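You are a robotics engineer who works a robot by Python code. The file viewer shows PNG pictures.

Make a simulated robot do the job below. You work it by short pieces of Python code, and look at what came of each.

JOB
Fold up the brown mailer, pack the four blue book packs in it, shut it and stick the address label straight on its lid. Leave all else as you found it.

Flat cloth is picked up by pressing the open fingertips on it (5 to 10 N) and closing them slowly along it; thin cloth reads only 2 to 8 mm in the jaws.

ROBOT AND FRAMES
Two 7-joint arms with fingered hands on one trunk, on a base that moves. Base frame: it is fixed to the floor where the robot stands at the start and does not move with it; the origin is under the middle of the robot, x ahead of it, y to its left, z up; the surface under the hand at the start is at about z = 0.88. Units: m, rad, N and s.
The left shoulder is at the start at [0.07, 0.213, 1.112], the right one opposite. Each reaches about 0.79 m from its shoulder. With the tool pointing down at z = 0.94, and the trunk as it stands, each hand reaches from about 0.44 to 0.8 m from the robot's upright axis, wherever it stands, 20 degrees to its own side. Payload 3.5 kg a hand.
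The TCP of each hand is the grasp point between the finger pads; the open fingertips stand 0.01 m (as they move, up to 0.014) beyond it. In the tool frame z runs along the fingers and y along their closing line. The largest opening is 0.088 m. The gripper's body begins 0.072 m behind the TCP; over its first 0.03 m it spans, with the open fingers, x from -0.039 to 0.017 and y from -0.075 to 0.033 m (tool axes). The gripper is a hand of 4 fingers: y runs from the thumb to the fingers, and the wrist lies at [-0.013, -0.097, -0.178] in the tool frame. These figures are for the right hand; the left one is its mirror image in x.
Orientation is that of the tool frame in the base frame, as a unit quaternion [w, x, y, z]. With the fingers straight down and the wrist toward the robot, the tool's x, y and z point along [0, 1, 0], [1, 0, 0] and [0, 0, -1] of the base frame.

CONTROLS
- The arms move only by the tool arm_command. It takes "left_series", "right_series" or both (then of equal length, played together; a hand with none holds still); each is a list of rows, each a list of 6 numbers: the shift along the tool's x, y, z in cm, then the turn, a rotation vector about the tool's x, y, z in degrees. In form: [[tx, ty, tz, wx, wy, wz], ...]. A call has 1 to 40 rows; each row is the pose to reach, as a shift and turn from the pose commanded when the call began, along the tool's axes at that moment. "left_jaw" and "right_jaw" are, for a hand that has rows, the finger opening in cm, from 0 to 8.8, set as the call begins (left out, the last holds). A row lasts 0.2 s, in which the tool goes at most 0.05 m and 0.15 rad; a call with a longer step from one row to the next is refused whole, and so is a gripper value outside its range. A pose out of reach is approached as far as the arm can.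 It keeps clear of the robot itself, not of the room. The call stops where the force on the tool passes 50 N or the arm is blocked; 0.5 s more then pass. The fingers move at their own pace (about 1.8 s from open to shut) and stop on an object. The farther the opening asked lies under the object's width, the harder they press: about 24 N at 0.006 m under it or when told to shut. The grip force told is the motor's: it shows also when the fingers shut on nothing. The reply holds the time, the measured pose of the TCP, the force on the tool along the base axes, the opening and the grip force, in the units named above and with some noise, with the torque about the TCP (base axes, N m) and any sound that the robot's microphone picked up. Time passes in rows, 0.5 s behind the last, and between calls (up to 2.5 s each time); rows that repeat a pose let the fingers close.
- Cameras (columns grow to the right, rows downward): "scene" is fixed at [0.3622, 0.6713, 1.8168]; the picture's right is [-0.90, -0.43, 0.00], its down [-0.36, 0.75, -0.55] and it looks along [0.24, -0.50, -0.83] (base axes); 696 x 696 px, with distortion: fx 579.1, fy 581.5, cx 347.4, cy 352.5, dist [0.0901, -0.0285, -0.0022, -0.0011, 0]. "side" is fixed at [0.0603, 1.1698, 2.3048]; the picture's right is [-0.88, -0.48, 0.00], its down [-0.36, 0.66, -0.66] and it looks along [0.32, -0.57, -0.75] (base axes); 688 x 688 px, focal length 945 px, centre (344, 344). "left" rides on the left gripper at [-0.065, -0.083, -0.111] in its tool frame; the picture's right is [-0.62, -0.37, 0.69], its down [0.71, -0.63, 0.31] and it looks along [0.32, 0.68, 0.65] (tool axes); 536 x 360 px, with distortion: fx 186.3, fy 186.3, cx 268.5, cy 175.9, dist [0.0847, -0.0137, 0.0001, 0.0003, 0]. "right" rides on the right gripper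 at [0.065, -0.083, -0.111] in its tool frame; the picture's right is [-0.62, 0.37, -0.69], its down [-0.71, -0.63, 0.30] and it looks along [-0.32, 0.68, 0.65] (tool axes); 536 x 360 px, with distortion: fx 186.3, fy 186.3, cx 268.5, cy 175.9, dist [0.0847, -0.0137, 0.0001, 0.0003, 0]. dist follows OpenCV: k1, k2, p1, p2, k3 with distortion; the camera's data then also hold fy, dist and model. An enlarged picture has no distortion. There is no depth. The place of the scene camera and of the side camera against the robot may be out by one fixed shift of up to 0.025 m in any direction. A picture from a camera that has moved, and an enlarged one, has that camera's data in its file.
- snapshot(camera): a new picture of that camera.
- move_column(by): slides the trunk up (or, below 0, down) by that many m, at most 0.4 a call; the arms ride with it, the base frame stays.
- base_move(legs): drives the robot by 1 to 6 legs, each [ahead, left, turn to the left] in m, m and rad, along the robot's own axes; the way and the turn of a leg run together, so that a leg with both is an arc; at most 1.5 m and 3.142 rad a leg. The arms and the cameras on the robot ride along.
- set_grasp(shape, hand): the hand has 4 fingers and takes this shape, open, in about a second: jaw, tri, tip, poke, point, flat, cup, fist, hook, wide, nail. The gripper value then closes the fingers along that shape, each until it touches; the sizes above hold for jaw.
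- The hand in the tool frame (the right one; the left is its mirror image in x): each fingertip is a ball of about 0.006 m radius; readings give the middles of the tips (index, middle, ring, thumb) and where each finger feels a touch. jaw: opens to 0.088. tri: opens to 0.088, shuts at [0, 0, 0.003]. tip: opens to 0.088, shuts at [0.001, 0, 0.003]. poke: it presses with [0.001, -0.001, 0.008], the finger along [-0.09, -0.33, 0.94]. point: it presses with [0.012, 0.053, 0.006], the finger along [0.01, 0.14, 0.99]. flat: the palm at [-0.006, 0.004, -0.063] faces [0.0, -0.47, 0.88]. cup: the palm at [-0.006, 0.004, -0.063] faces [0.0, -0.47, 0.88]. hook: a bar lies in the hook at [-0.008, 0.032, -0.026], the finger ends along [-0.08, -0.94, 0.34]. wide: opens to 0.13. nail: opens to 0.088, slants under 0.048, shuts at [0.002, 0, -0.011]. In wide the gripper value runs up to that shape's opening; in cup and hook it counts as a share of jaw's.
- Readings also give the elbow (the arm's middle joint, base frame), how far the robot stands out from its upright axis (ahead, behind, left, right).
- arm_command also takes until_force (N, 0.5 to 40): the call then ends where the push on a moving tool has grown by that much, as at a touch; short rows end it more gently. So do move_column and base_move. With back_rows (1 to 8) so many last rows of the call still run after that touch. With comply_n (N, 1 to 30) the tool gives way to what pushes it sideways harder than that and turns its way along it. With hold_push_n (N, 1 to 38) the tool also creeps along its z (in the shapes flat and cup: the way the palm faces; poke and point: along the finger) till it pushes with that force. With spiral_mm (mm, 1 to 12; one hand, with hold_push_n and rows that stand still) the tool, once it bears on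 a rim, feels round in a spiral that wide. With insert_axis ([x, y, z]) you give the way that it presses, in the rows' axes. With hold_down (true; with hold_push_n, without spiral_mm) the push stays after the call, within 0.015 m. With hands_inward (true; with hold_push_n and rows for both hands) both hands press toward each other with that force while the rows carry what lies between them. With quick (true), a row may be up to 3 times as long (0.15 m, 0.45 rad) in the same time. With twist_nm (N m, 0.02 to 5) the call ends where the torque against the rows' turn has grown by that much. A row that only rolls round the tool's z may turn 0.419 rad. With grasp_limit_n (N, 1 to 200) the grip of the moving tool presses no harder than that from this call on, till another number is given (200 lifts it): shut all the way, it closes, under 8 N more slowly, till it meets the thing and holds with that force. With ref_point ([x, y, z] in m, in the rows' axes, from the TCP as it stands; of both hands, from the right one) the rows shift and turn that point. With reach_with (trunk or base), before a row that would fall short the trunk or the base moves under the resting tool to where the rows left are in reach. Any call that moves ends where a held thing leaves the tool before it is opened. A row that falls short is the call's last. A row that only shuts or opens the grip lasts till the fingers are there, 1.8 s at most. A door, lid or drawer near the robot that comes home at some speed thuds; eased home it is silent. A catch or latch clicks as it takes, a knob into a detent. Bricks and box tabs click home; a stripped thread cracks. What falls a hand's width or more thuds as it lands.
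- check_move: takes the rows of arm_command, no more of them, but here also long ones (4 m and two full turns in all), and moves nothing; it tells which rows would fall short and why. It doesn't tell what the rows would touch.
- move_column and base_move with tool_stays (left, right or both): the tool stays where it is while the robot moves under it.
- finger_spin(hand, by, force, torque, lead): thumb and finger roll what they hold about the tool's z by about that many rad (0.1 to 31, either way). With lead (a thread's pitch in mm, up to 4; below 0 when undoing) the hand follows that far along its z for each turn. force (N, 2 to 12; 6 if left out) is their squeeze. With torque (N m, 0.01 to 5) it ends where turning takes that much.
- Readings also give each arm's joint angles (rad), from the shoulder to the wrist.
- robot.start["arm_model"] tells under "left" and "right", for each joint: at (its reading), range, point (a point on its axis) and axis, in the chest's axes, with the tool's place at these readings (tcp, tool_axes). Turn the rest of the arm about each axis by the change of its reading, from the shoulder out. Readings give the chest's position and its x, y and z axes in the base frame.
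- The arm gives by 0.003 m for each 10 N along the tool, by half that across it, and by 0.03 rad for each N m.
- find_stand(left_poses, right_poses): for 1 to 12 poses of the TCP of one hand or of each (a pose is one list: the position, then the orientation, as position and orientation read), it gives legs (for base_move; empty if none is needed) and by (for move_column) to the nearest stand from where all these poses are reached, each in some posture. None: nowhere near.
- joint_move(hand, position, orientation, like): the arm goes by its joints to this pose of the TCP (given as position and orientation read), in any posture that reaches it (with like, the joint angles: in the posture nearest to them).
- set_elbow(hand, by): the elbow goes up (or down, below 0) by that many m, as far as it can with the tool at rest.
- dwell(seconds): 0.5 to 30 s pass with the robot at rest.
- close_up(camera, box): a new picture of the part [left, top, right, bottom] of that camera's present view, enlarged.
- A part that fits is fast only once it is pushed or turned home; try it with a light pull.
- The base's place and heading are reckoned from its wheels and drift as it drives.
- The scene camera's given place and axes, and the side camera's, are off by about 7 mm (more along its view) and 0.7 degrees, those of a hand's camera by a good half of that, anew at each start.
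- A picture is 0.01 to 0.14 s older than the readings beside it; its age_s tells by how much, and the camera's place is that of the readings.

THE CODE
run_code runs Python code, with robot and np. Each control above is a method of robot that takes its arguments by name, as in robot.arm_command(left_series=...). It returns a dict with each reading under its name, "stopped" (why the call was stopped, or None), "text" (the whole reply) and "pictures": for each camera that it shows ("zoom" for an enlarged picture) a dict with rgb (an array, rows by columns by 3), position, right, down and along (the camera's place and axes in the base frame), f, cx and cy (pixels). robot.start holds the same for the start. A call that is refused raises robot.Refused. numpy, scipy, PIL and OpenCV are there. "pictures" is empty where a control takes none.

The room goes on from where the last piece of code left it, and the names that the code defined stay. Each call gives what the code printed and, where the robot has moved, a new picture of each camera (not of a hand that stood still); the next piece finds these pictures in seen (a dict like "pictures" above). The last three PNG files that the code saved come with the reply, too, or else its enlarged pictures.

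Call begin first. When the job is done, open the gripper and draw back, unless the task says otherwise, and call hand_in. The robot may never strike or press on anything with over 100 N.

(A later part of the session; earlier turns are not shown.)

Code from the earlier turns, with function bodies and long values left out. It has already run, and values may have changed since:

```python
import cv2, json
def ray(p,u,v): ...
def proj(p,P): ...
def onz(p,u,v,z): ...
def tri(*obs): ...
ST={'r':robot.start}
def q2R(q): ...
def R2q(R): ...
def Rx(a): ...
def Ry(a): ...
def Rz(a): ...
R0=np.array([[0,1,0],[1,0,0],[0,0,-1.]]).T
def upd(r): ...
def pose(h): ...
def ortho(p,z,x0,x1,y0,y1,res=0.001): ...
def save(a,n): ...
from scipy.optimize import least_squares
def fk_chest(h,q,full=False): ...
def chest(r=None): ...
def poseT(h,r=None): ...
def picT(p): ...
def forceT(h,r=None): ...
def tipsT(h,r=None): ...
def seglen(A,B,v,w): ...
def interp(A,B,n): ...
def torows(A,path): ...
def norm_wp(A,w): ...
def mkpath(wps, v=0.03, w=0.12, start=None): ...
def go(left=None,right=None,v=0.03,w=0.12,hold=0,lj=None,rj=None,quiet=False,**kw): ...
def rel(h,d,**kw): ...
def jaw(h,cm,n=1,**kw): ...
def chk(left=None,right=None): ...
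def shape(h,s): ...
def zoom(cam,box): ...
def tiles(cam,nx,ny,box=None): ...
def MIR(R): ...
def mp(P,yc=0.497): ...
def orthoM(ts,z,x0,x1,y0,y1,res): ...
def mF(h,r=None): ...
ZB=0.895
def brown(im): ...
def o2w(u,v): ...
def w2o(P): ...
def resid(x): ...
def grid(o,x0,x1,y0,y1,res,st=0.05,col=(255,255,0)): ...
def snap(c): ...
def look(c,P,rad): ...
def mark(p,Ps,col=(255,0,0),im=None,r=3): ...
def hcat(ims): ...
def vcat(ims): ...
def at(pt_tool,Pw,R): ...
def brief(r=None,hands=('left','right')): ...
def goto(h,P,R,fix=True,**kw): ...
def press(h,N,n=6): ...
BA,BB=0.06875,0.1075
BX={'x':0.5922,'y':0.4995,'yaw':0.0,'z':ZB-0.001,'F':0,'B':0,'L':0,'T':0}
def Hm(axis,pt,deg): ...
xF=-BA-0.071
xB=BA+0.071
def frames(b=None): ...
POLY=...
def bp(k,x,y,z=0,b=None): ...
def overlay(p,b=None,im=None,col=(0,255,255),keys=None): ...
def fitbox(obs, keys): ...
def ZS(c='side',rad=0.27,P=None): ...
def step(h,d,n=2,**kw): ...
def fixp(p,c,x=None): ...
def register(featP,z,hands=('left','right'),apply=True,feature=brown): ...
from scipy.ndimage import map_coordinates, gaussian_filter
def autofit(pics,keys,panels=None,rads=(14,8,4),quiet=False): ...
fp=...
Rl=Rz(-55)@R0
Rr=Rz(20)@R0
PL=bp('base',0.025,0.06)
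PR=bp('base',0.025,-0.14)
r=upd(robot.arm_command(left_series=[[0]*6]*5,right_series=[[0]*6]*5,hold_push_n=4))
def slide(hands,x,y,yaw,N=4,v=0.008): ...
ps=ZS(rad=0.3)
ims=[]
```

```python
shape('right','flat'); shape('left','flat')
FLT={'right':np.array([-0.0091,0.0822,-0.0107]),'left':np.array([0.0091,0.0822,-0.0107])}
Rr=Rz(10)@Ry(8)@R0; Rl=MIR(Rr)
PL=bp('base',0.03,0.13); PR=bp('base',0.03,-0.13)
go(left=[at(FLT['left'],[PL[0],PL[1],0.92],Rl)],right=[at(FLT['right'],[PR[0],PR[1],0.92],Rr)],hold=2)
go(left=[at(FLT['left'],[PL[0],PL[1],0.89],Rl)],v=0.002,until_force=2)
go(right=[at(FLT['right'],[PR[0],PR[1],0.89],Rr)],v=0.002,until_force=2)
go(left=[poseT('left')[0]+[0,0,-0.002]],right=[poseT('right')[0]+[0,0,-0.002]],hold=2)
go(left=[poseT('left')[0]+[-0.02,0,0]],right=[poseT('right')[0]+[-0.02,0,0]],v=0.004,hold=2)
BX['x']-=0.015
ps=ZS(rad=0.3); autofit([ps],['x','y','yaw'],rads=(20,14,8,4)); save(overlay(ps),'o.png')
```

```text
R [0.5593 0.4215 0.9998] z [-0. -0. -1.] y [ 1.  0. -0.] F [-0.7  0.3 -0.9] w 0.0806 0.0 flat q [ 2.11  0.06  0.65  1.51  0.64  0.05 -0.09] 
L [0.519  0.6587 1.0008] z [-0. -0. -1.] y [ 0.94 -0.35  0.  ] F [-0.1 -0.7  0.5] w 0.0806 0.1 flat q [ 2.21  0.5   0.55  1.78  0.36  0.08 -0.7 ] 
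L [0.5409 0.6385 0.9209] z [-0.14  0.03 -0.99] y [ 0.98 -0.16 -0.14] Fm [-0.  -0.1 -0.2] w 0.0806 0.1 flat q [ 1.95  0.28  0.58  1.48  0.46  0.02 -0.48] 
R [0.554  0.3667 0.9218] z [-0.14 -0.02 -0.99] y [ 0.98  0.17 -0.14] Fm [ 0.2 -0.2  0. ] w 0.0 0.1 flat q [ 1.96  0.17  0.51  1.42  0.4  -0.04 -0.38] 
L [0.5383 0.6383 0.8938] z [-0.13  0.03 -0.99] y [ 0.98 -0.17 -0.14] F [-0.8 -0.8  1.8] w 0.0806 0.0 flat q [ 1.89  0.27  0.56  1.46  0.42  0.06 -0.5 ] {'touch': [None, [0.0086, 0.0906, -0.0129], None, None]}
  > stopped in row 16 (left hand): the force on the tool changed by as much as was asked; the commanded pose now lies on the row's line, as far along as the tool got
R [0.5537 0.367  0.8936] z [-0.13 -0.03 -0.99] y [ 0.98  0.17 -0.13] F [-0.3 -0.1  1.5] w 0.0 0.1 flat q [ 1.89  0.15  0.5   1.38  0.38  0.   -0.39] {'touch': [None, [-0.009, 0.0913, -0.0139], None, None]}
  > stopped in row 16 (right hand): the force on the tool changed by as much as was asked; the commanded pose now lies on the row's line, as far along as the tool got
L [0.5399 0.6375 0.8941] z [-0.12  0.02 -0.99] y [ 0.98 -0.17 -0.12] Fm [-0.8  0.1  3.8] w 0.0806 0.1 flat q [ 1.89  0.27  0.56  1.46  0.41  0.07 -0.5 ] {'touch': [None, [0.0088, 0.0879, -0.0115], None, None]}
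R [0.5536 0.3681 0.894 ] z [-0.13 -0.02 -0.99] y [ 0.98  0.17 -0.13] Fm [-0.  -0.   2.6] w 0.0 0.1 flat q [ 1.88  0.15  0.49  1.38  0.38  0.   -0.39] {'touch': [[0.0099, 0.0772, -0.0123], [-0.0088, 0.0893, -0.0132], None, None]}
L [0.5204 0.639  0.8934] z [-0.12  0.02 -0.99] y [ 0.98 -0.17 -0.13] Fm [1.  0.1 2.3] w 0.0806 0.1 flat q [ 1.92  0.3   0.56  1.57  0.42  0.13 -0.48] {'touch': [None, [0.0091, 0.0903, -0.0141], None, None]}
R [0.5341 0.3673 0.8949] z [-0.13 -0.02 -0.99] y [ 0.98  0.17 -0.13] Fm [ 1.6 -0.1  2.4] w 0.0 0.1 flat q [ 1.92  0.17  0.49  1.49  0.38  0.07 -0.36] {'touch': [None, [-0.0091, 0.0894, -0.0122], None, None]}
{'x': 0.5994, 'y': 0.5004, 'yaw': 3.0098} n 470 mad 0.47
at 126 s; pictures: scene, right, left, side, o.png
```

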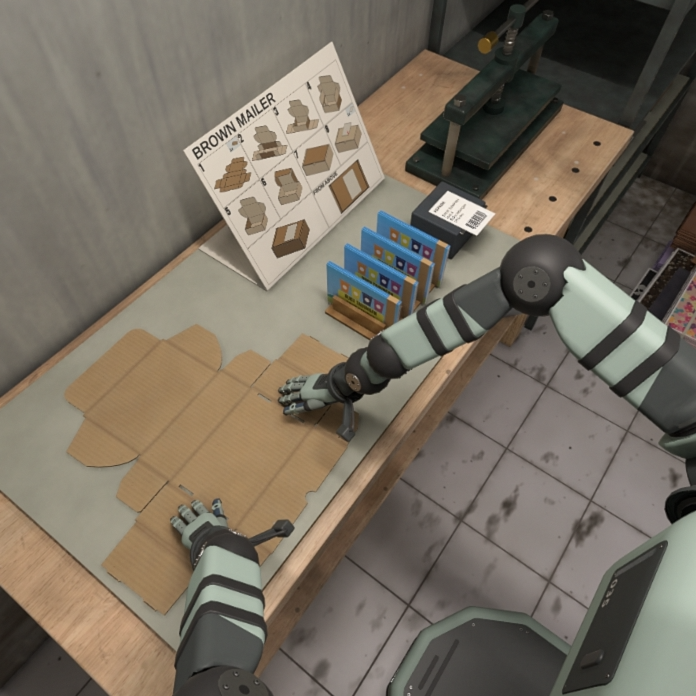

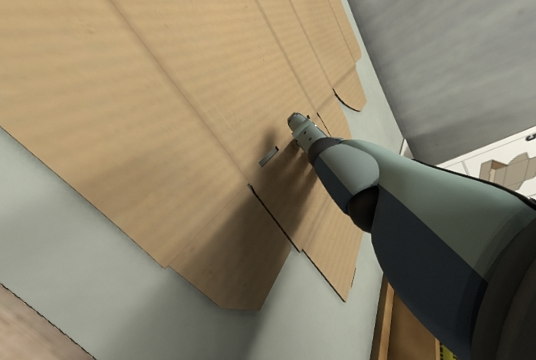

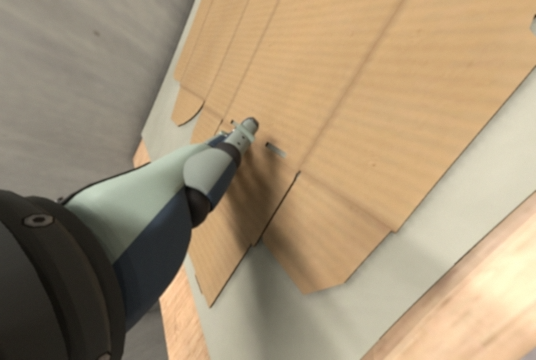

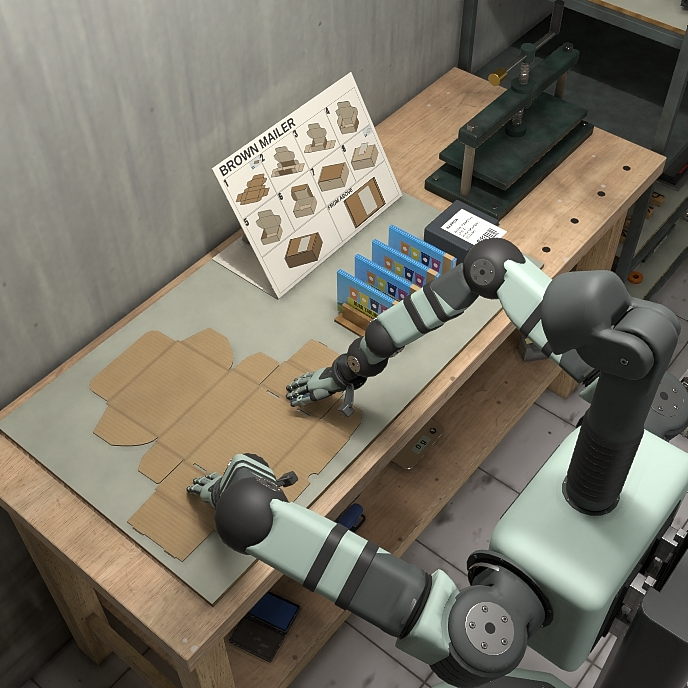

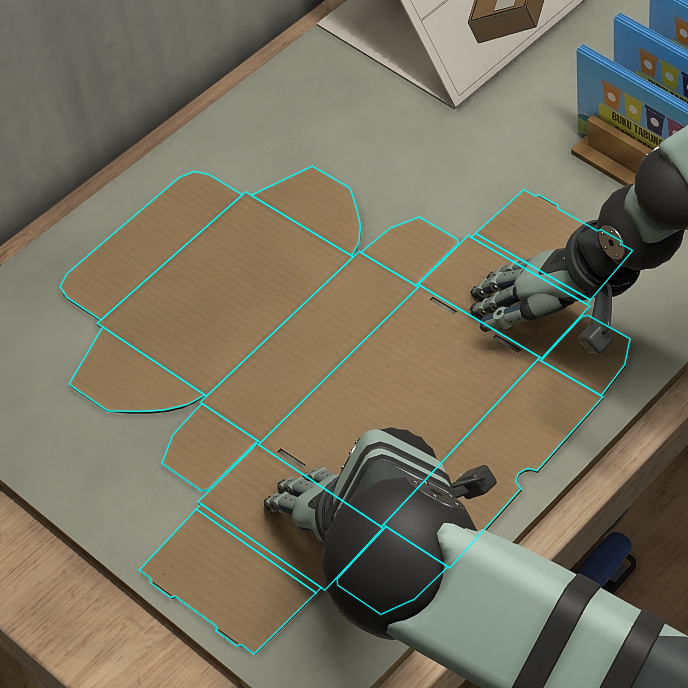

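```python
go(left=[poseT('left')[0]+[0,0,0.05]],right=[poseT('right')[0]+[0,0,0.05]],v=0.015,quiet=True)
shape('right','nail'); shape('left','nail')
r=upd(robot.arm_command(left_series=[[0]*6]*5,right_series=[[0]*6]*5,left_jaw=4.5,right_jaw=4.5))
print(r['left_fingertips'],r['right_fingertips'])
IX={h:np.array(r[h+'_fingertips'][0]) for h in('left','right')}; THN={h:np.array(r[h+'_fingertips'][3]) for h in('left','right')}
Rr=Ry(6)@R0; Rl=MIR(Rr)
PL=bp('base',0.080,0.215); PR=bp('base',0.080,-0.215)
go(left=[at(IX['left'],[PL[0],PL[1],0.915],Rl)],right=[at(IX['right'],[PR[0],PR[1],0.915],Rr)],hold=2)
go(left=[at(IX['left'],[PL[0],PL[1],0.89],Rl)],v=0.0015,until_force=1.5)
go(right=[at(IX['right'],[PR[0],PR[1],0.89],Rr)],v=0.0015,until_force=1.5)
print(tipsT('left')[[0,3]],tipsT('right')[[0,3]])
dl=np.array([-0.025,0,0]); dr=np.array([-0.025-0.43*np.sin(np.radians(3.0)),0,0])
go(left=[poseT('left')[0]+dl],right=[poseT('right')[0]+dr],v=0.004,hold=2,hold_push_n=1)
BX['x']-=0.024; BX['yaw']=0
ps=ZS(rad=0.3); autofit([ps],['x','y','yaw'],rads=(20,14,8,4)); save(overlay(ps),'o.png')
```

```text
R [0.5333 0.3667 0.9428] z [-0.13 -0.03 -0.99] y [ 0.98  0.17 -0.14] F [-0.6  0.5 -0.3] w 0.0777 0.1 nail q [ 2.05  0.19  0.51  1.56  0.43 -0.   -0.35] 
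L [0.5191 0.6395 0.9409] z [-0.13  0.03 -0.99] y [ 0.98 -0.17 -0.13] F [-0.1  0.1 -0.6] w 0.0772 0.0 nail q [ 2.05  0.31  0.57  1.63  0.48  0.06 -0.45] 
[[-0.0003, 0.0277, -0.0111], [0.0072, -0.0039, -0.0395], [0.0215, -0.0063, -0.0451], [0.0003, -0.0285, -0.0105]] [[0.0006, 0.0278, -0.0112], [-0.007, -0.003, -0.0388], [-0.0213, -0.0063, -0.046], [0.0006, -0.0293, -0.0105]]
L [0.6382 0.7189 0.9099] z [-0.11 -0.   -0.99] y [ 0.99 -0.   -0.11] Fm [0.1 0.  0.1] w 0.0442 0.1 nail q [ 1.72  0.22  0.5   0.85  0.39 -0.29 -0.51] 
R [0.6619 0.2885 0.9087] z [-0.11  0.   -0.99] y [ 0.99  0.   -0.11] Fm [ 0.1 -0.1  0. ] w 0.045 0.0 nail q [ 1.64  0.09  0.4   0.62  0.35 -0.43 -0.41] 
L [0.6404 0.7184 0.8912] z [-0.1 -0.  -1. ] y [ 1.  -0.  -0.1] F [-0.4  1.   2.1] w 0.044 0.0 nail q [ 1.66  0.2   0.49  0.78  0.36 -0.28 -0.51] {'touch': [[-0.0032, 0.0256, -0.004], None, None, None]}
  > stopped in row 16 (left hand): the force on the tool changed by as much as was asked; the commanded pose now lies on the row's line, as far along as the tool got
R [0.6614 0.2896 0.8892] z [-0.11  0.   -0.99] y [ 0.99  0.   -0.11] F [1.1 0.3 2.5] w 0.0454 0.1 nail q [ 1.56  0.07  0.38  0.53  0.32 -0.44 -0.4 ] {'touch': [[0.0041, 0.0268, -0.0039], None, None, None]}
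  > stopped in row 15 (right hand): the force on the tool changed by as much as was asked; the commanded pose now lies on the row's line, as far along as the tool got
[[0.6709 0.7179 0.897 ]
 [0.6138 0.7184 0.9038]] [[0.6908 0.2894 0.8977]
 [0.6334 0.2901 0.9027]]
L [0.6158 0.7185 0.8915] z [-0.1 -0.  -1. ] y [ 1.  -0.  -0.1] Fm [1.  0.4 1.9] w 0.0447 0.1 nail q [ 1.75  0.26  0.49  1.03  0.37 -0.15 -0.49] {'touch': [[-0.0021, 0.0269, -0.0049], None, None, None]}
R [0.6133 0.2892 0.8928] z [-0.11  0.   -0.99] y [ 0.99  0.   -0.11] Fm [0.1 0.3 1.4] w 0.0453 0.1 nail q [ 1.79  0.2   0.43  1.08  0.35 -0.14 -0.38] {'touch': [[0.0006, 0.0269, -0.0059], None, None, None]}
{'x': 0.5742, 'y': 0.5043, 'yaw': -0.2982} n 429 mad 0.54
at 145 s; pictures: scene, right, left, side, o.png
```

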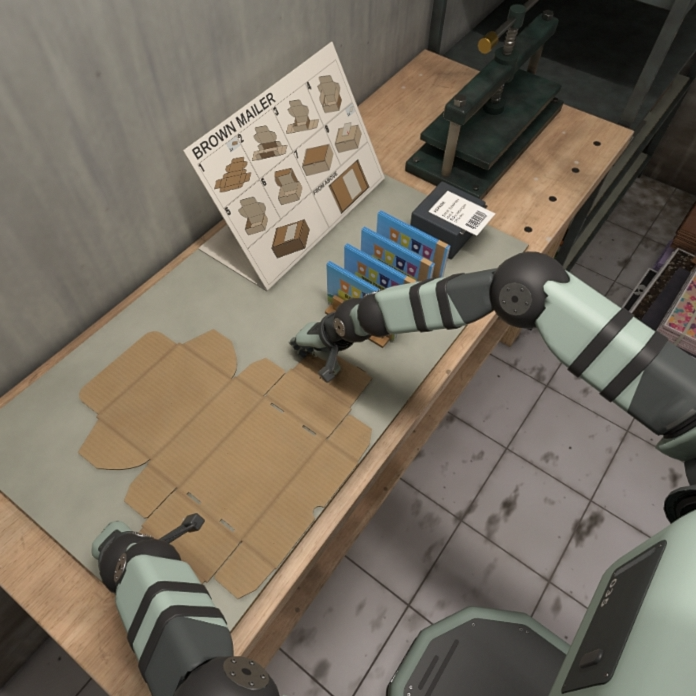

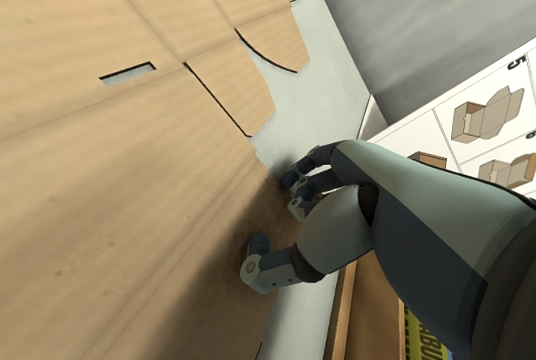

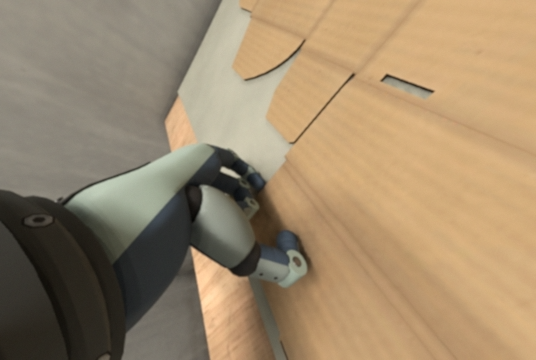

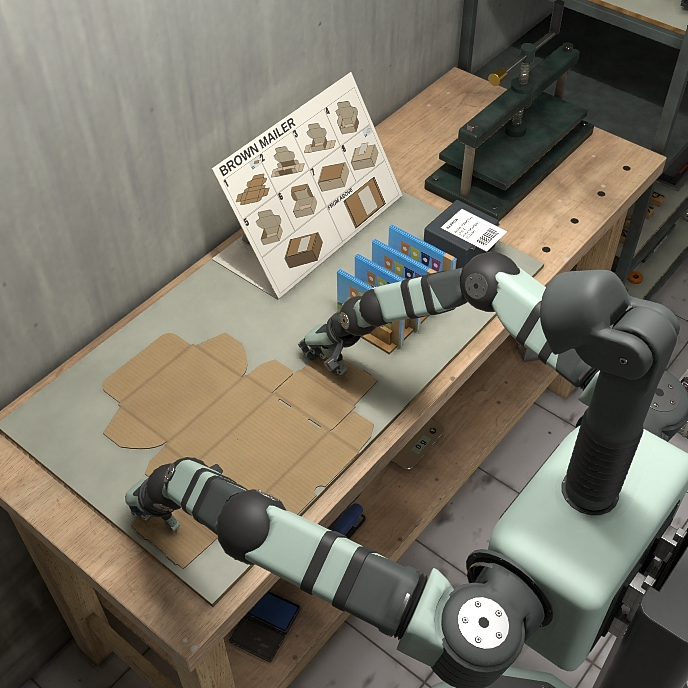

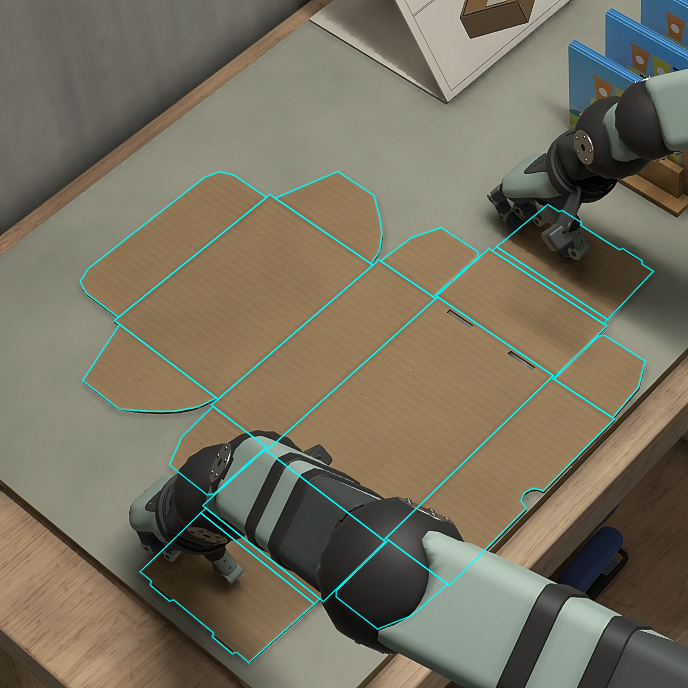

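```python
d=np.array([-0.060,0,0])
go(left=[poseT('left')[0]+d+[-0.001,0,0]],right=[poseT('right')[0]+d+[0.001,0,0]],v=0.006,hold=2,hold_push_n=1)
go(left=[poseT('left')[0]+[0.006,0,0.0],poseT('left')[0]+[0.006,0,0.05]],right=[poseT('right')[0]+[0.006,0,0],poseT('right')[0]+[0.006,0,0.05]],v=0.015,quiet=True)
BX['x']-=0.06; BX['yaw']=0
ps=ZS(rad=0.3); autofit([ps],['x','y','yaw'],rads=(20,14,8,4)); save(overlay(ps),'o.png')
shape('left','jaw')
Rl=Rz(-55)@R0; PL=bp('base',0.025,0.06)
go(left=[([PL[0],PL[1],0.95],Rl),([PL[0],PL[1],0.915],Rl)],lj=5)
go(left=[([PL[0],PL[1],0.895],Rl)],v=0.002,until_force=3)
press('left',8)
Rr=Ry(-28)@R0
chk(right=[at(THN['right'],[0.45,0.43,0.97],Rr),at(THN['right'],[0.35,0.43,0.93],Rr),at(THN['right'],[0.35,0.43,0.883],Rr),at(THN['right'],[0.385,0.43,0.883],Rr)])
```

```text
L [0.555  0.718  0.8918] z [-0.1 -0.  -1. ] y [ 1.  -0.  -0.1] Fm [0.5 0.6 0.8] w 0.0446 0.1 nail q [ 1.9   0.38  0.47  1.43  0.38  0.07 -0.45] {'touch': [[-0.0001, 0.0259, -0.0059], None, None, None]}
R [0.5535 0.2894 0.8914] z [-0.11  0.   -0.99] y [ 0.99  0.   -0.11] Fm [ 0.2 -0.   0.5] w 0.0458 0.1 nail q [ 1.92  0.29  0.42  1.45  0.36  0.07 -0.33] {'touch': [[-0.0005, 0.0263, -0.0058], None, None, None]}
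{'x': 0.515, 'y': 0.5043, 'yaw': -0.1609} n 404 mad 0.47
L [0.5619 0.7188 0.9416] z [-0.1   0.   -0.99] y [ 0.99 -0.   -0.1 ] F [0.2 1.1 0.3] w 0.0805 0.0 jaw q [ 2.02  0.39  0.48  1.46  0.43 -0.   -0.44] 
L [0.5386 0.5636 0.9121] z [ 0.  0. -1.] y [ 0.57 -0.82  0.  ] F [-0.4  0.2  0.2] w 0.0503 0.1 jaw q [ 1.87  0.24  0.49  1.36 -0.04 -0.23 -1.11] 
L [0.5396 0.5636 0.9052] z [ 0.  0. -1.] y [ 0.57 -0.82  0.  ] F [-0.1  1.   0.1] w 0.0506 0.0 jaw q [ 1.85  0.23  0.49  1.34 -0.04 -0.23 -1.11] 
  > stopped in row 7 (left hand): the force on the tool changed by as much as was asked; the commanded pose now lies on the row's line, as far along as the tool got
L [0.5402 0.5632 0.9051] z [ 0.01 -0.   -1.  ] y [ 0.58 -0.82  0.01] Fm [-0.3  0.3  6.7] w 0.0502 0.1 jaw q [ 1.84  0.23  0.49  1.33 -0.05 -0.23 -1.11] {'touch': [None, [0.0069, 0.0307, 0.01], None, [-0.0036, -0.0362, 0.0099]]}
every row is in reach
right fingertips at the last pose, as now bent (base frame): [[0.508, 0.344, 0.911], [0.467, 0.344, 0.921], [0.458, 0.331, 0.926], [0.458, 0.353, 0.884]]
at 158 s; pictures: scene, right, left, side, o.png
```

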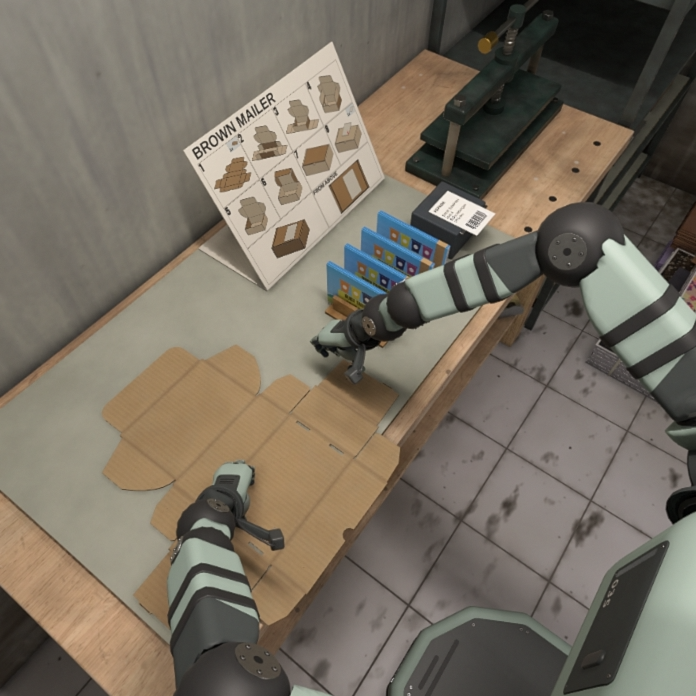

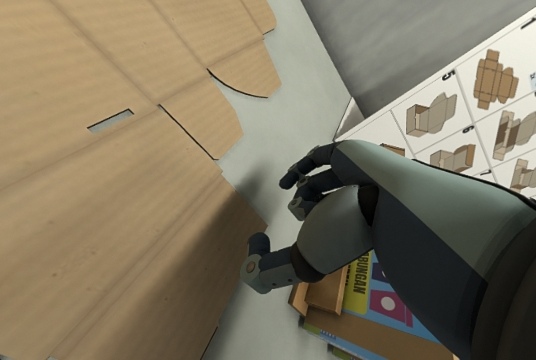

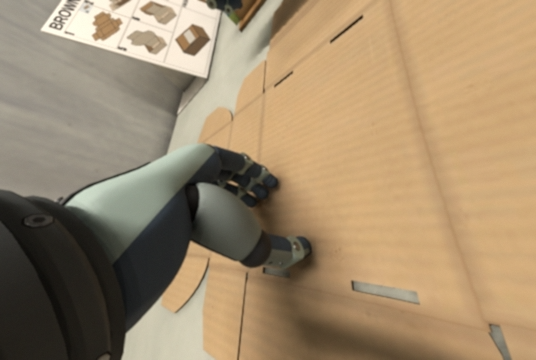

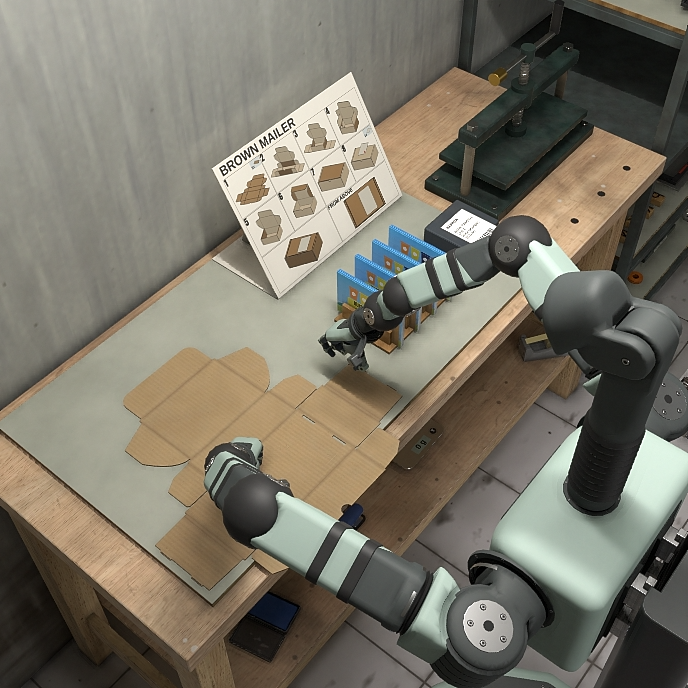

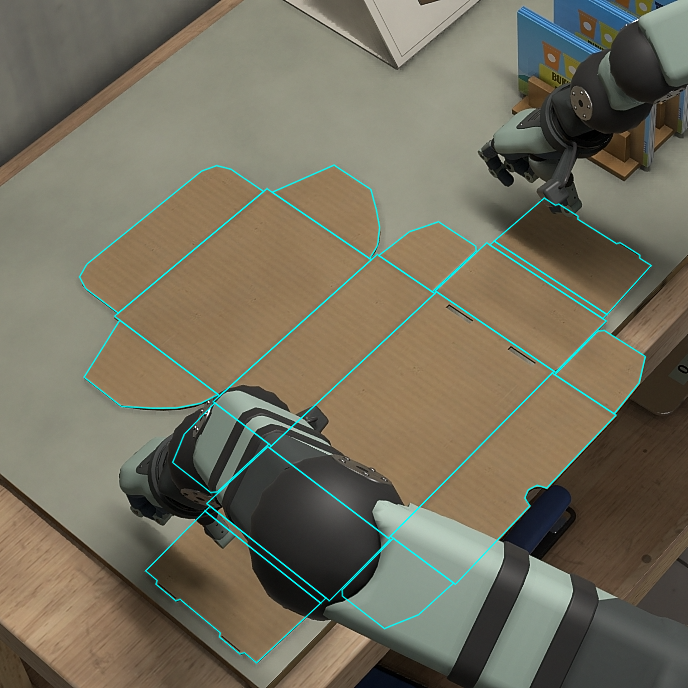

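```python
def hinge_pt(k,q,off,ang,b=None):
    b=dict(b or BX); b[k]=ang; return bp(k,q[0],q[1],off,b)
def Fw(ang,r=0.063,y=-0.07,off=-0.0075):
    pitch=np.interp(ang,[0,45,90,130],[28,25,12,-5]); R=Rz(BX['yaw'])@Ry(-pitch)@R0
    return at(THN['right'],hinge_pt('F',(-BA-r,y),off,ang),R)
Rr=Ry(-28)@R0
go(right=[([0.52,0.36,0.97],Ry(-10)@R0),at(THN['right'],[0.35,0.434,0.94],Rr),at(THN['right'],[0.35,0.434,0.883],Rr)])
goto('right',*Fw(-2.5),v=0.01)
for a in (15,30,45):
    go(right=[Fw(x) for x in np.arange(a-10,a+1,5)],v=0.01,hold=3)
pa=look('side',bp('F',-BA-0.03,0),0.16)
go(right=[Fw(x,off=-0.012) for x in (35,25,15)],v=0.01,hold=3)
pb=look('side',bp('F',-BA-0.03,0),0.16)
BX['F']=45; A=overlay(pa); BX['F']=35; save(hcat([A,overlay(pb)]),'o.png')
```

```text
R [0.3814 0.4348 0.8882] z [ 0.47 -0.   -0.88] y [ 0.88 -0.    0.47] F [-0.5 -0.3  0. ] w 0.045 0.1 nail q [ 0.98  0.45  1.49  2.09  1.15  1.78 -0.35] 
R [0.4137 0.4328 0.8911] z [ 0.47 -0.   -0.88] y [ 0.88 -0.    0.47] F [ 1.2  0.1 -0.9] w 0.045 0.0 nail q [ 1.13  0.41  1.39  2.    1.16  1.65 -0.25] {'touch': [None, None, None, [0.0004, -0.0276, -0.0178]]}
R [0.4142 0.4344 0.9043] z [ 0.46  0.   -0.89] y [ 0.89 -0.01  0.46] Fm [-0.2  0.  -2.3] w 0.0441 0.0 nail q [ 1.07  0.46  1.53  2.05  1.14  1.65 -0.38] {'touch': [None, None, None, [0.0009, -0.0261, -0.0159]]}
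R [0.4186 0.435  0.9226] z [ 0.44 -0.01 -0.9 ] y [ 0.9  -0.    0.44] Fm [-1.   0.6 -3.4] w 0.0448 0.1 nail q [ 0.98  0.49  1.71  2.09  1.11  1.64 -0.58] {'touch': [None, None, None, [-0.0003, -0.0259, -0.0154]]}
R [0.4266 0.4321 0.9368] z [ 0.42  0.   -0.91] y [0.91 0.   0.42] Fm [-2.2 -0.6 -2.9] w 0.0446 0.0 nail q [ 0.93  0.51  1.83  2.11  1.09  1.59 -0.7 ] {'touch': [None, None, None, [0.0006, -0.0246, -0.0147]]}
R [0.4142 0.4359 0.9018] z [ 0.45  0.   -0.89] y [ 0.89 -0.01  0.45] Fm [ 0.1  0.4 -1.6] w 0.0445 0.0 nail q [ 1.07  0.45  1.52  2.05  1.11  1.65 -0.4 ] {'touch': [None, None, None, [-0.0005, -0.0258, -0.0144]]}
at 171 s; pictures: scene, right, left, side, o.png
```

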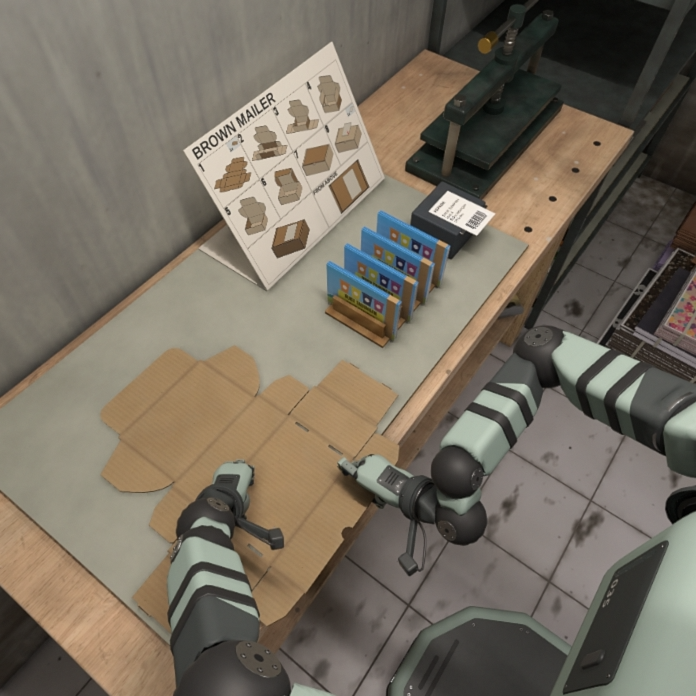

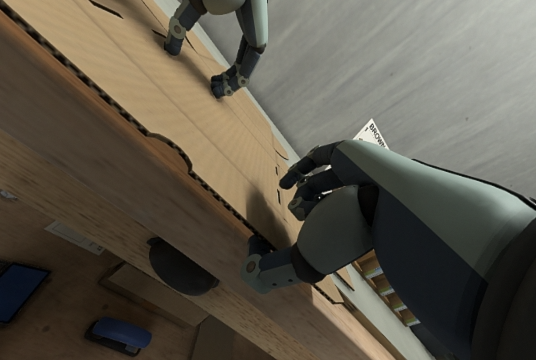

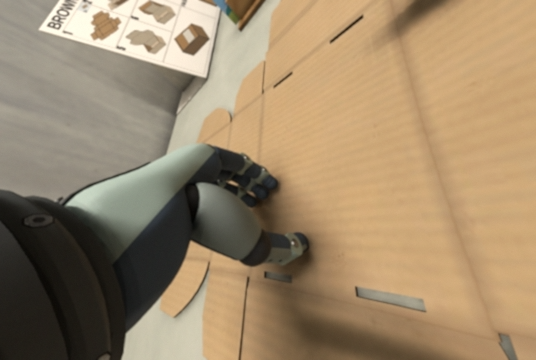

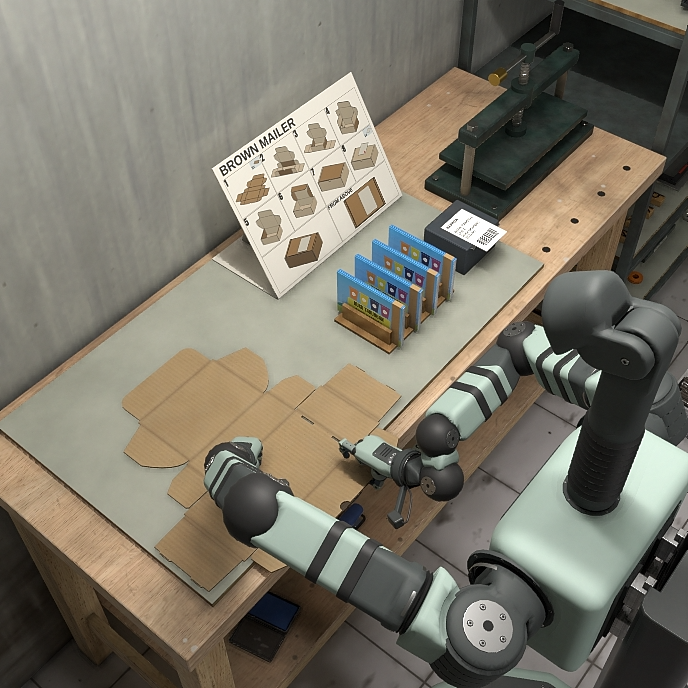

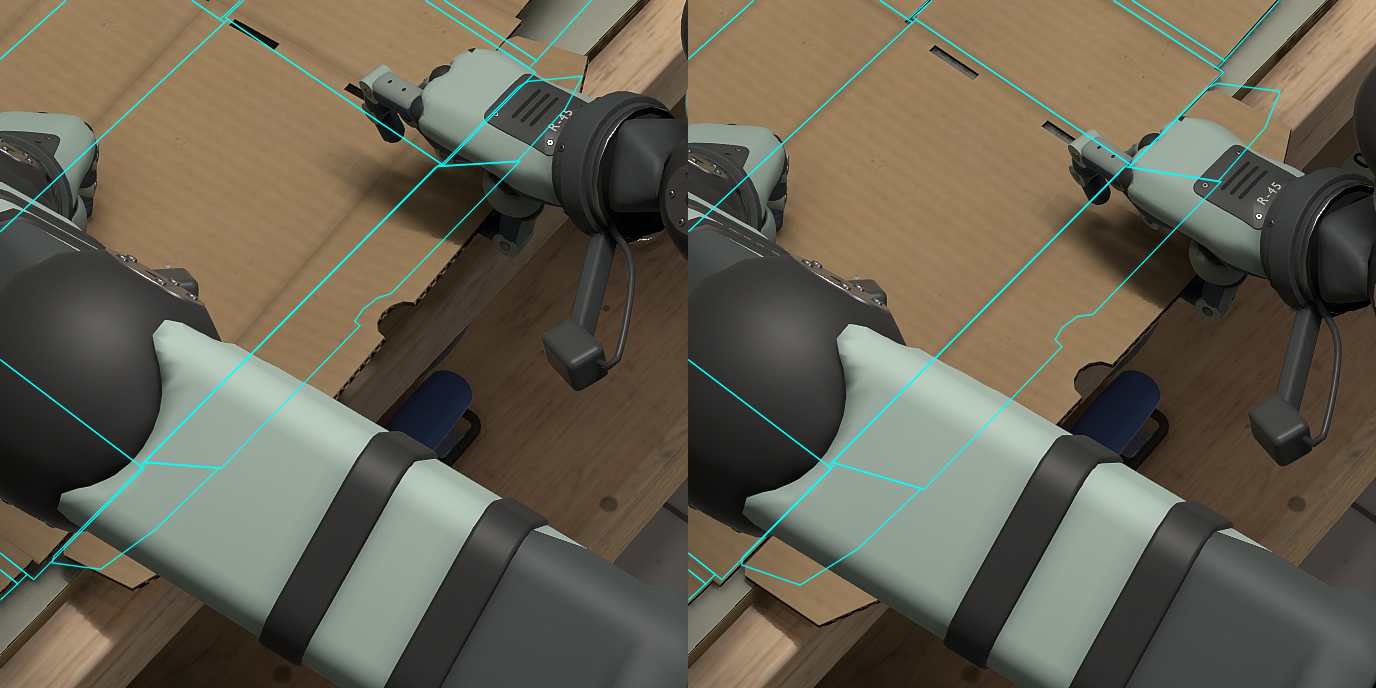

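```python
go(right=[Fw(-4)],v=0.01,hold=2)
rel('left',[0,0,0.02],v=0.01)
BX['F']=0
ps=ZS(rad=0.3); autofit([ps],['x','y','yaw'],panels=[k for k in POLY if k not in('F','eFl','eFr')])
pr=look('right',bp('F',xF,0),0.08)
Rl=Rz(-85)@R0; PL=bp('base',-0.005,0.04)
goto('left',[PL[0],PL[1],0.915],Rl)
go(left=[([PL[0],PL[1],0.895],Rl)],v=0.002,until_force=3)
press('left',18,n=8)
save(hcat([overlay(ps),overlay(pr)]),'o.png')
```

```text
R [0.4121 0.4345 0.888 ] z [ 0.47 -0.   -0.88] y [ 0.88 -0.    0.47] Fm [ 0.1  0.2 -0.5] w 0.0444 0.1 nail q [ 1.16  0.41  1.35  2.    1.12  1.65 -0.24] 
L [0.5387 0.5652 0.9198] z [ 0. -0. -1.] y [ 0.58 -0.82  0.  ] F [ 0.  -0.2 -0.2] w 0.0488 0.1 jaw q [ 1.89  0.23  0.48  1.36 -0.04 -0.24 -1.1 ] 
{'x': 0.5146, 'y': 0.5072, 'yaw': -0.0254} n 430 mad 0.41
L [0.5085 0.5483 0.9148] z [ 0. -0. -1.] y [ 0.09 -1.    0.  ] F [-0.3 -0.1  0.3] w 0.0488 0.0 jaw q [ 1.84  0.17  0.42  1.22 -0.25 -0.61 -1.4 ] 
L [0.5105 0.5469 0.9039] z [ 0.  0. -1.] y [ 0.09 -1.    0.  ] F [-0.2  0.1  0.2] w 0.0498 0.0 jaw q [ 1.81  0.16  0.41  1.19 -0.25 -0.6  -1.41] {'touch': [None, [0.007, 0.0296, 0.0098], None, None]}
  > stopped in row 7 (left hand): the force on the tool changed by as much as was asked; the commanded pose now lies on the row's line, as far along as the tool got
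L [0.511  0.5464 0.9046] z [ 0.01 -0.01 -1.  ] y [ 0.09 -1.    0.01] Fm [-2.6  0.4 15.8] w 0.0515 0.1 jaw q [ 1.79  0.16  0.42  1.17 -0.26 -0.61 -1.41] {'touch': [[-0.0085, 0.0328, 0.0103], [0.0071, 0.031, 0.0111], None, [-0.0041, -0.0366, 0.01]]}
at 179 s; pictures: scene, right, left, side, o.png
```

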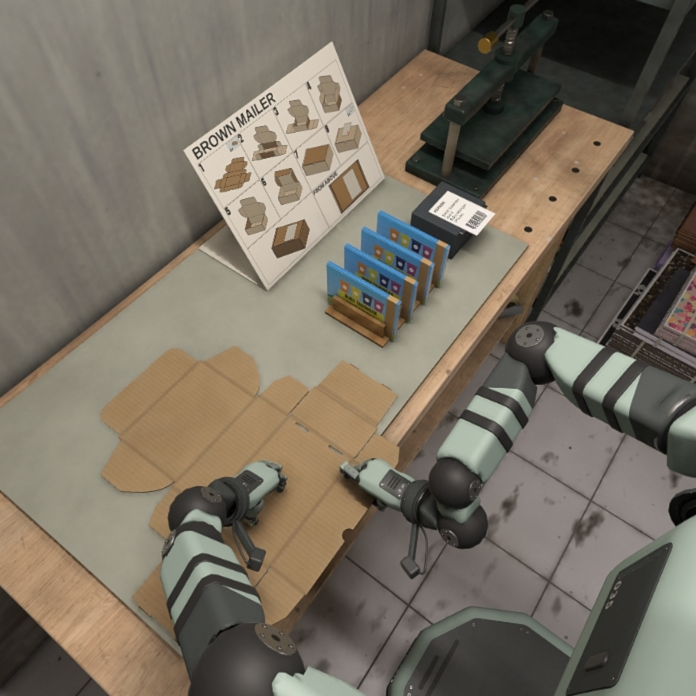

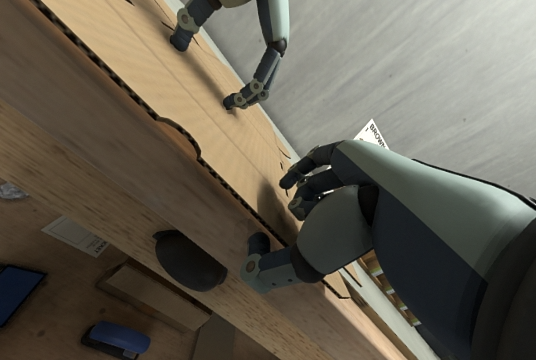

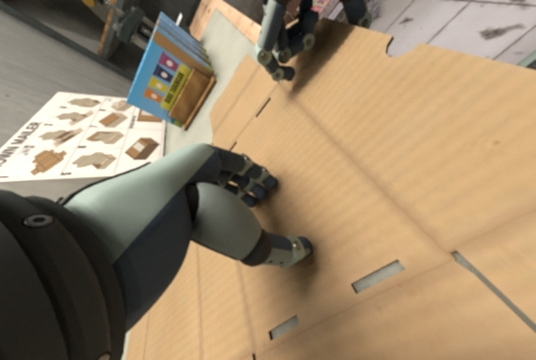

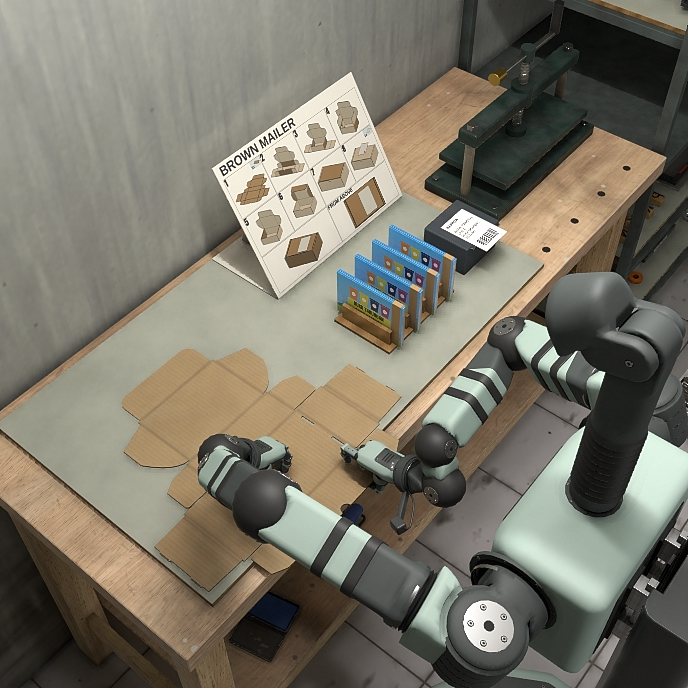

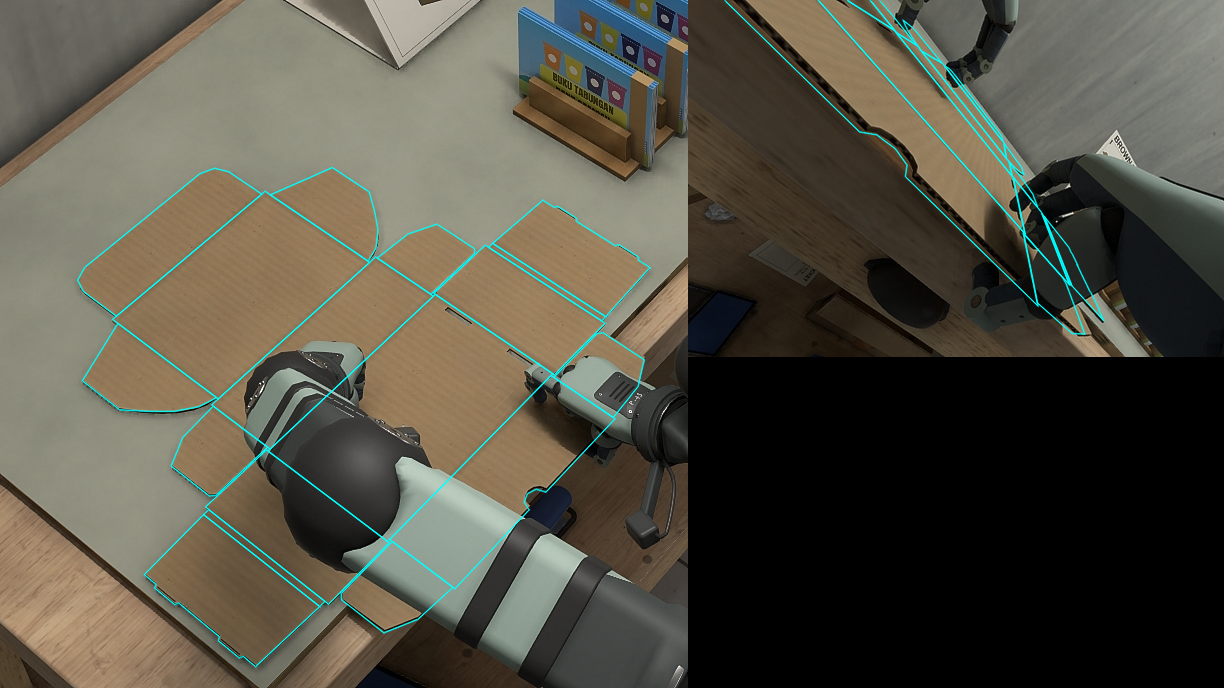

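```python
YY=-0.055
goto('right',*Fw(-3,y=YY),v=0.01)
for a in (15,30,45,60,75,90):
    r=go(right=[Fw(x,y=YY) for x in np.arange(a-10,a+1,5)],v=0.01,hold=3)
    print('   a',a,'tau',round(np.linalg.norm(mF('right')[[0,2]])*0.063,3),'L',poseT('left')[0],forceT('left').round(1))
    if np.linalg.norm(mF('right'))>9 or r['stopped']: break
pa=look('side',bp('F',-BA-0.03,0),0.2)
BX['F']=a; save(hcat([overlay(pa),overlay(snap('left'))]),'o.png')
```

```text
R [0.4144 0.4523 0.8847] z [ 0.46  0.   -0.89] y [ 0.89 -0.    0.46] F [-0.3 -1.  -0.3] w 0.0444 0.0 nail q [ 1.14  0.36  1.38  1.95  1.1   1.63 -0.29] 
R [0.413  0.4513 0.9069] z [ 0.45 -0.   -0.89] y [0.89 0.   0.45] Fm [ 0.5  0.4 -3.1] w 0.0446 0.1 nail q [ 1.05  0.42  1.56  2.02  1.09  1.66 -0.47] {'touch': [None, None, None, [-0.0002, -0.0258, -0.0143]]}
   a 15 tau 0.199 L [0.5115 0.5466 0.9039] [-0.7  0.5 16.2]
R [0.4191 0.45   0.9206] z [ 0.44  0.   -0.9 ] y [ 0.9  -0.    0.44] Fm [-1.1  0.2 -4.5] w 0.0441 0.1 nail q [ 1.    0.44  1.68  2.05  1.08  1.64 -0.59] {'touch': [None, None, None, [0.0005, -0.0253, -0.0129]]}
   a 30 tau 0.294 L [0.5109 0.5465 0.9054] [-1.4 -0.2 17.8]
R [0.4281 0.4522 0.9371] z [ 0.43 -0.   -0.9 ] y [0.9  0.   0.43] Fm [-1.5 -0.5 -3.6] w 0.0443 0.0 nail q [ 0.94  0.45  1.82  2.06  1.06  1.62 -0.74] {'touch': [None, None, None, [-0.0004, -0.0235, -0.0128]]}
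   a 45 tau 0.248 L [0.5111 0.5467 0.9055] [-0.5  1.  16.9]
R [0.4369 0.4511 0.9473] z [ 0.35 -0.   -0.94] y [ 0.94 -0.    0.35] Fm [-2.   0.4 -3.4] w 0.045 0.1 nail q [ 0.76  0.4   2.11  2.04  1.04  1.58 -1.02] {'touch': [None, None, None, [0.0003, -0.0249, -0.012]]}
   a 60 tau 0.246 L [0.511  0.5469 0.9055] [-1.1  0.2 16.9]
R [0.4537 0.4521 0.9507] z [ 0.28  0.   -0.96] y [ 0.96 -0.    0.28] Fm [-3.5 -0.3 -0.8] w 0.044 0.1 nail q [ 0.68  0.32  2.32  1.96  1.07  1.55 -1.2 ] {'touch': [None, None, None, [0.0014, -0.0245, -0.0108]]}
   a 75 tau 0.229 L [0.5112 0.5466 0.9058] [-0.3 -0.8 19.7]
R [0.47   0.4527 0.9527] z [ 0.21 -0.   -0.98] y [ 0.98 -0.    0.21] Fm [-3.1 -0.5 -1. ] w 0.0445 0.2 nail q [ 0.62  0.2   2.51  1.87  1.12  1.56 -1.36] {'touch': [None, None, None, [0.001, -0.0238, -0.0108]]}
   a 90 tau 0.207 L [0.5118 0.5451 0.9054] [-0.4 -0.1 18. ]
at 190 s; pictures: scene, right, side, o.png
```

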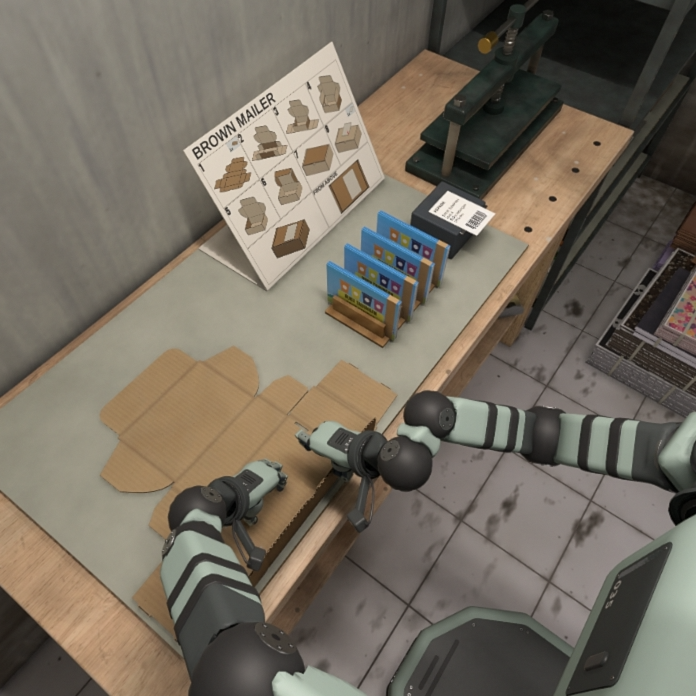

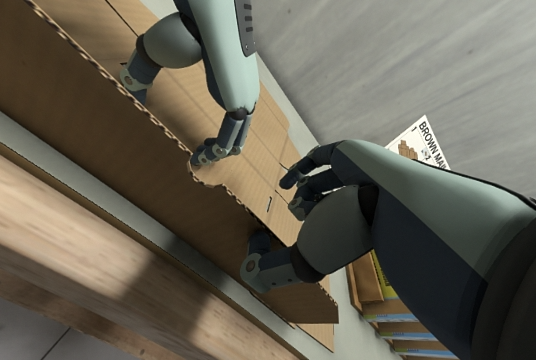

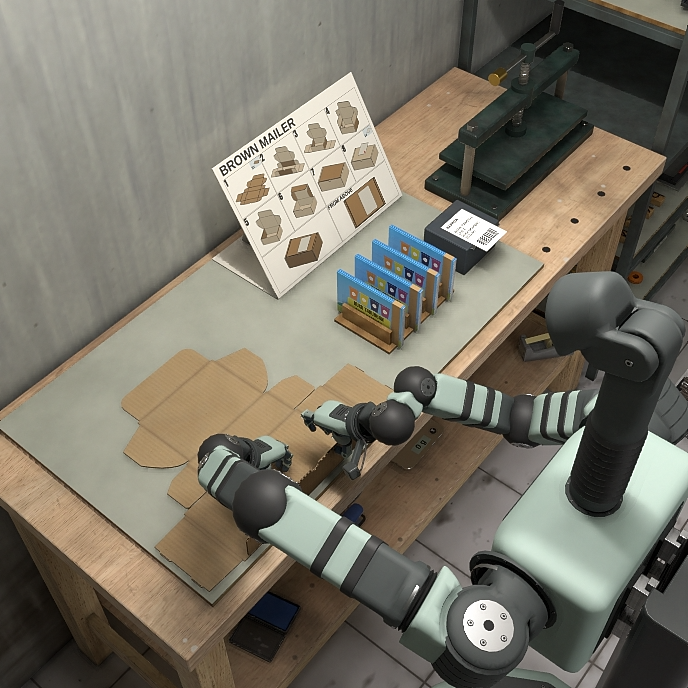

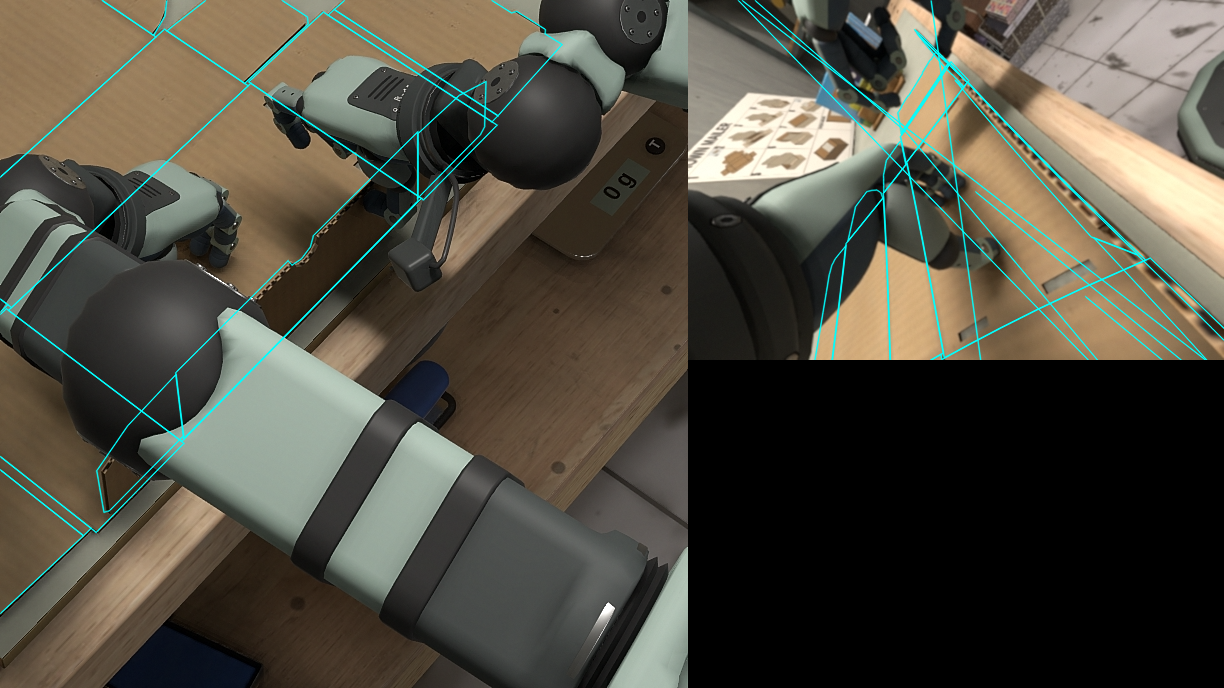

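```python
for a in (80,70,60,50,40):
    r=go(right=[Fw(a,y=YY)],v=0.01,hold=3,quiet=True)
    F=mF('right'); print('   a',a,'tau',round((-F[0]*np.sin(np.radians(a))-F[2]*np.cos(np.radians(a)))*0.063,3),r.get('right_touch'))
    if np.linalg.norm(F)<0.35 and not r.get('right_touch'): break
pa=look('side',bp('F',-BA-0.03,0),0.2); pr=look('right',bp('F',xF,0),0.08)
BX['F']=a+5; save(hcat([overlay(pa),overlay(pr)]),'o.png')
```

```text
a 80 tau 0.114 [None, None, None, [0.0002, -0.0251, -0.011]]
   a 70 tau 0.066 [None, None, None, [0.0004, -0.0226, -0.0127]]
   a 60 tau 0.038 [None, None, None, [0.0002, -0.0231, -0.0126]]
   a 50 tau -0.009 None
   a 40 tau -0.005 None
at 198 s; pictures: scene, right, side, o.png
```

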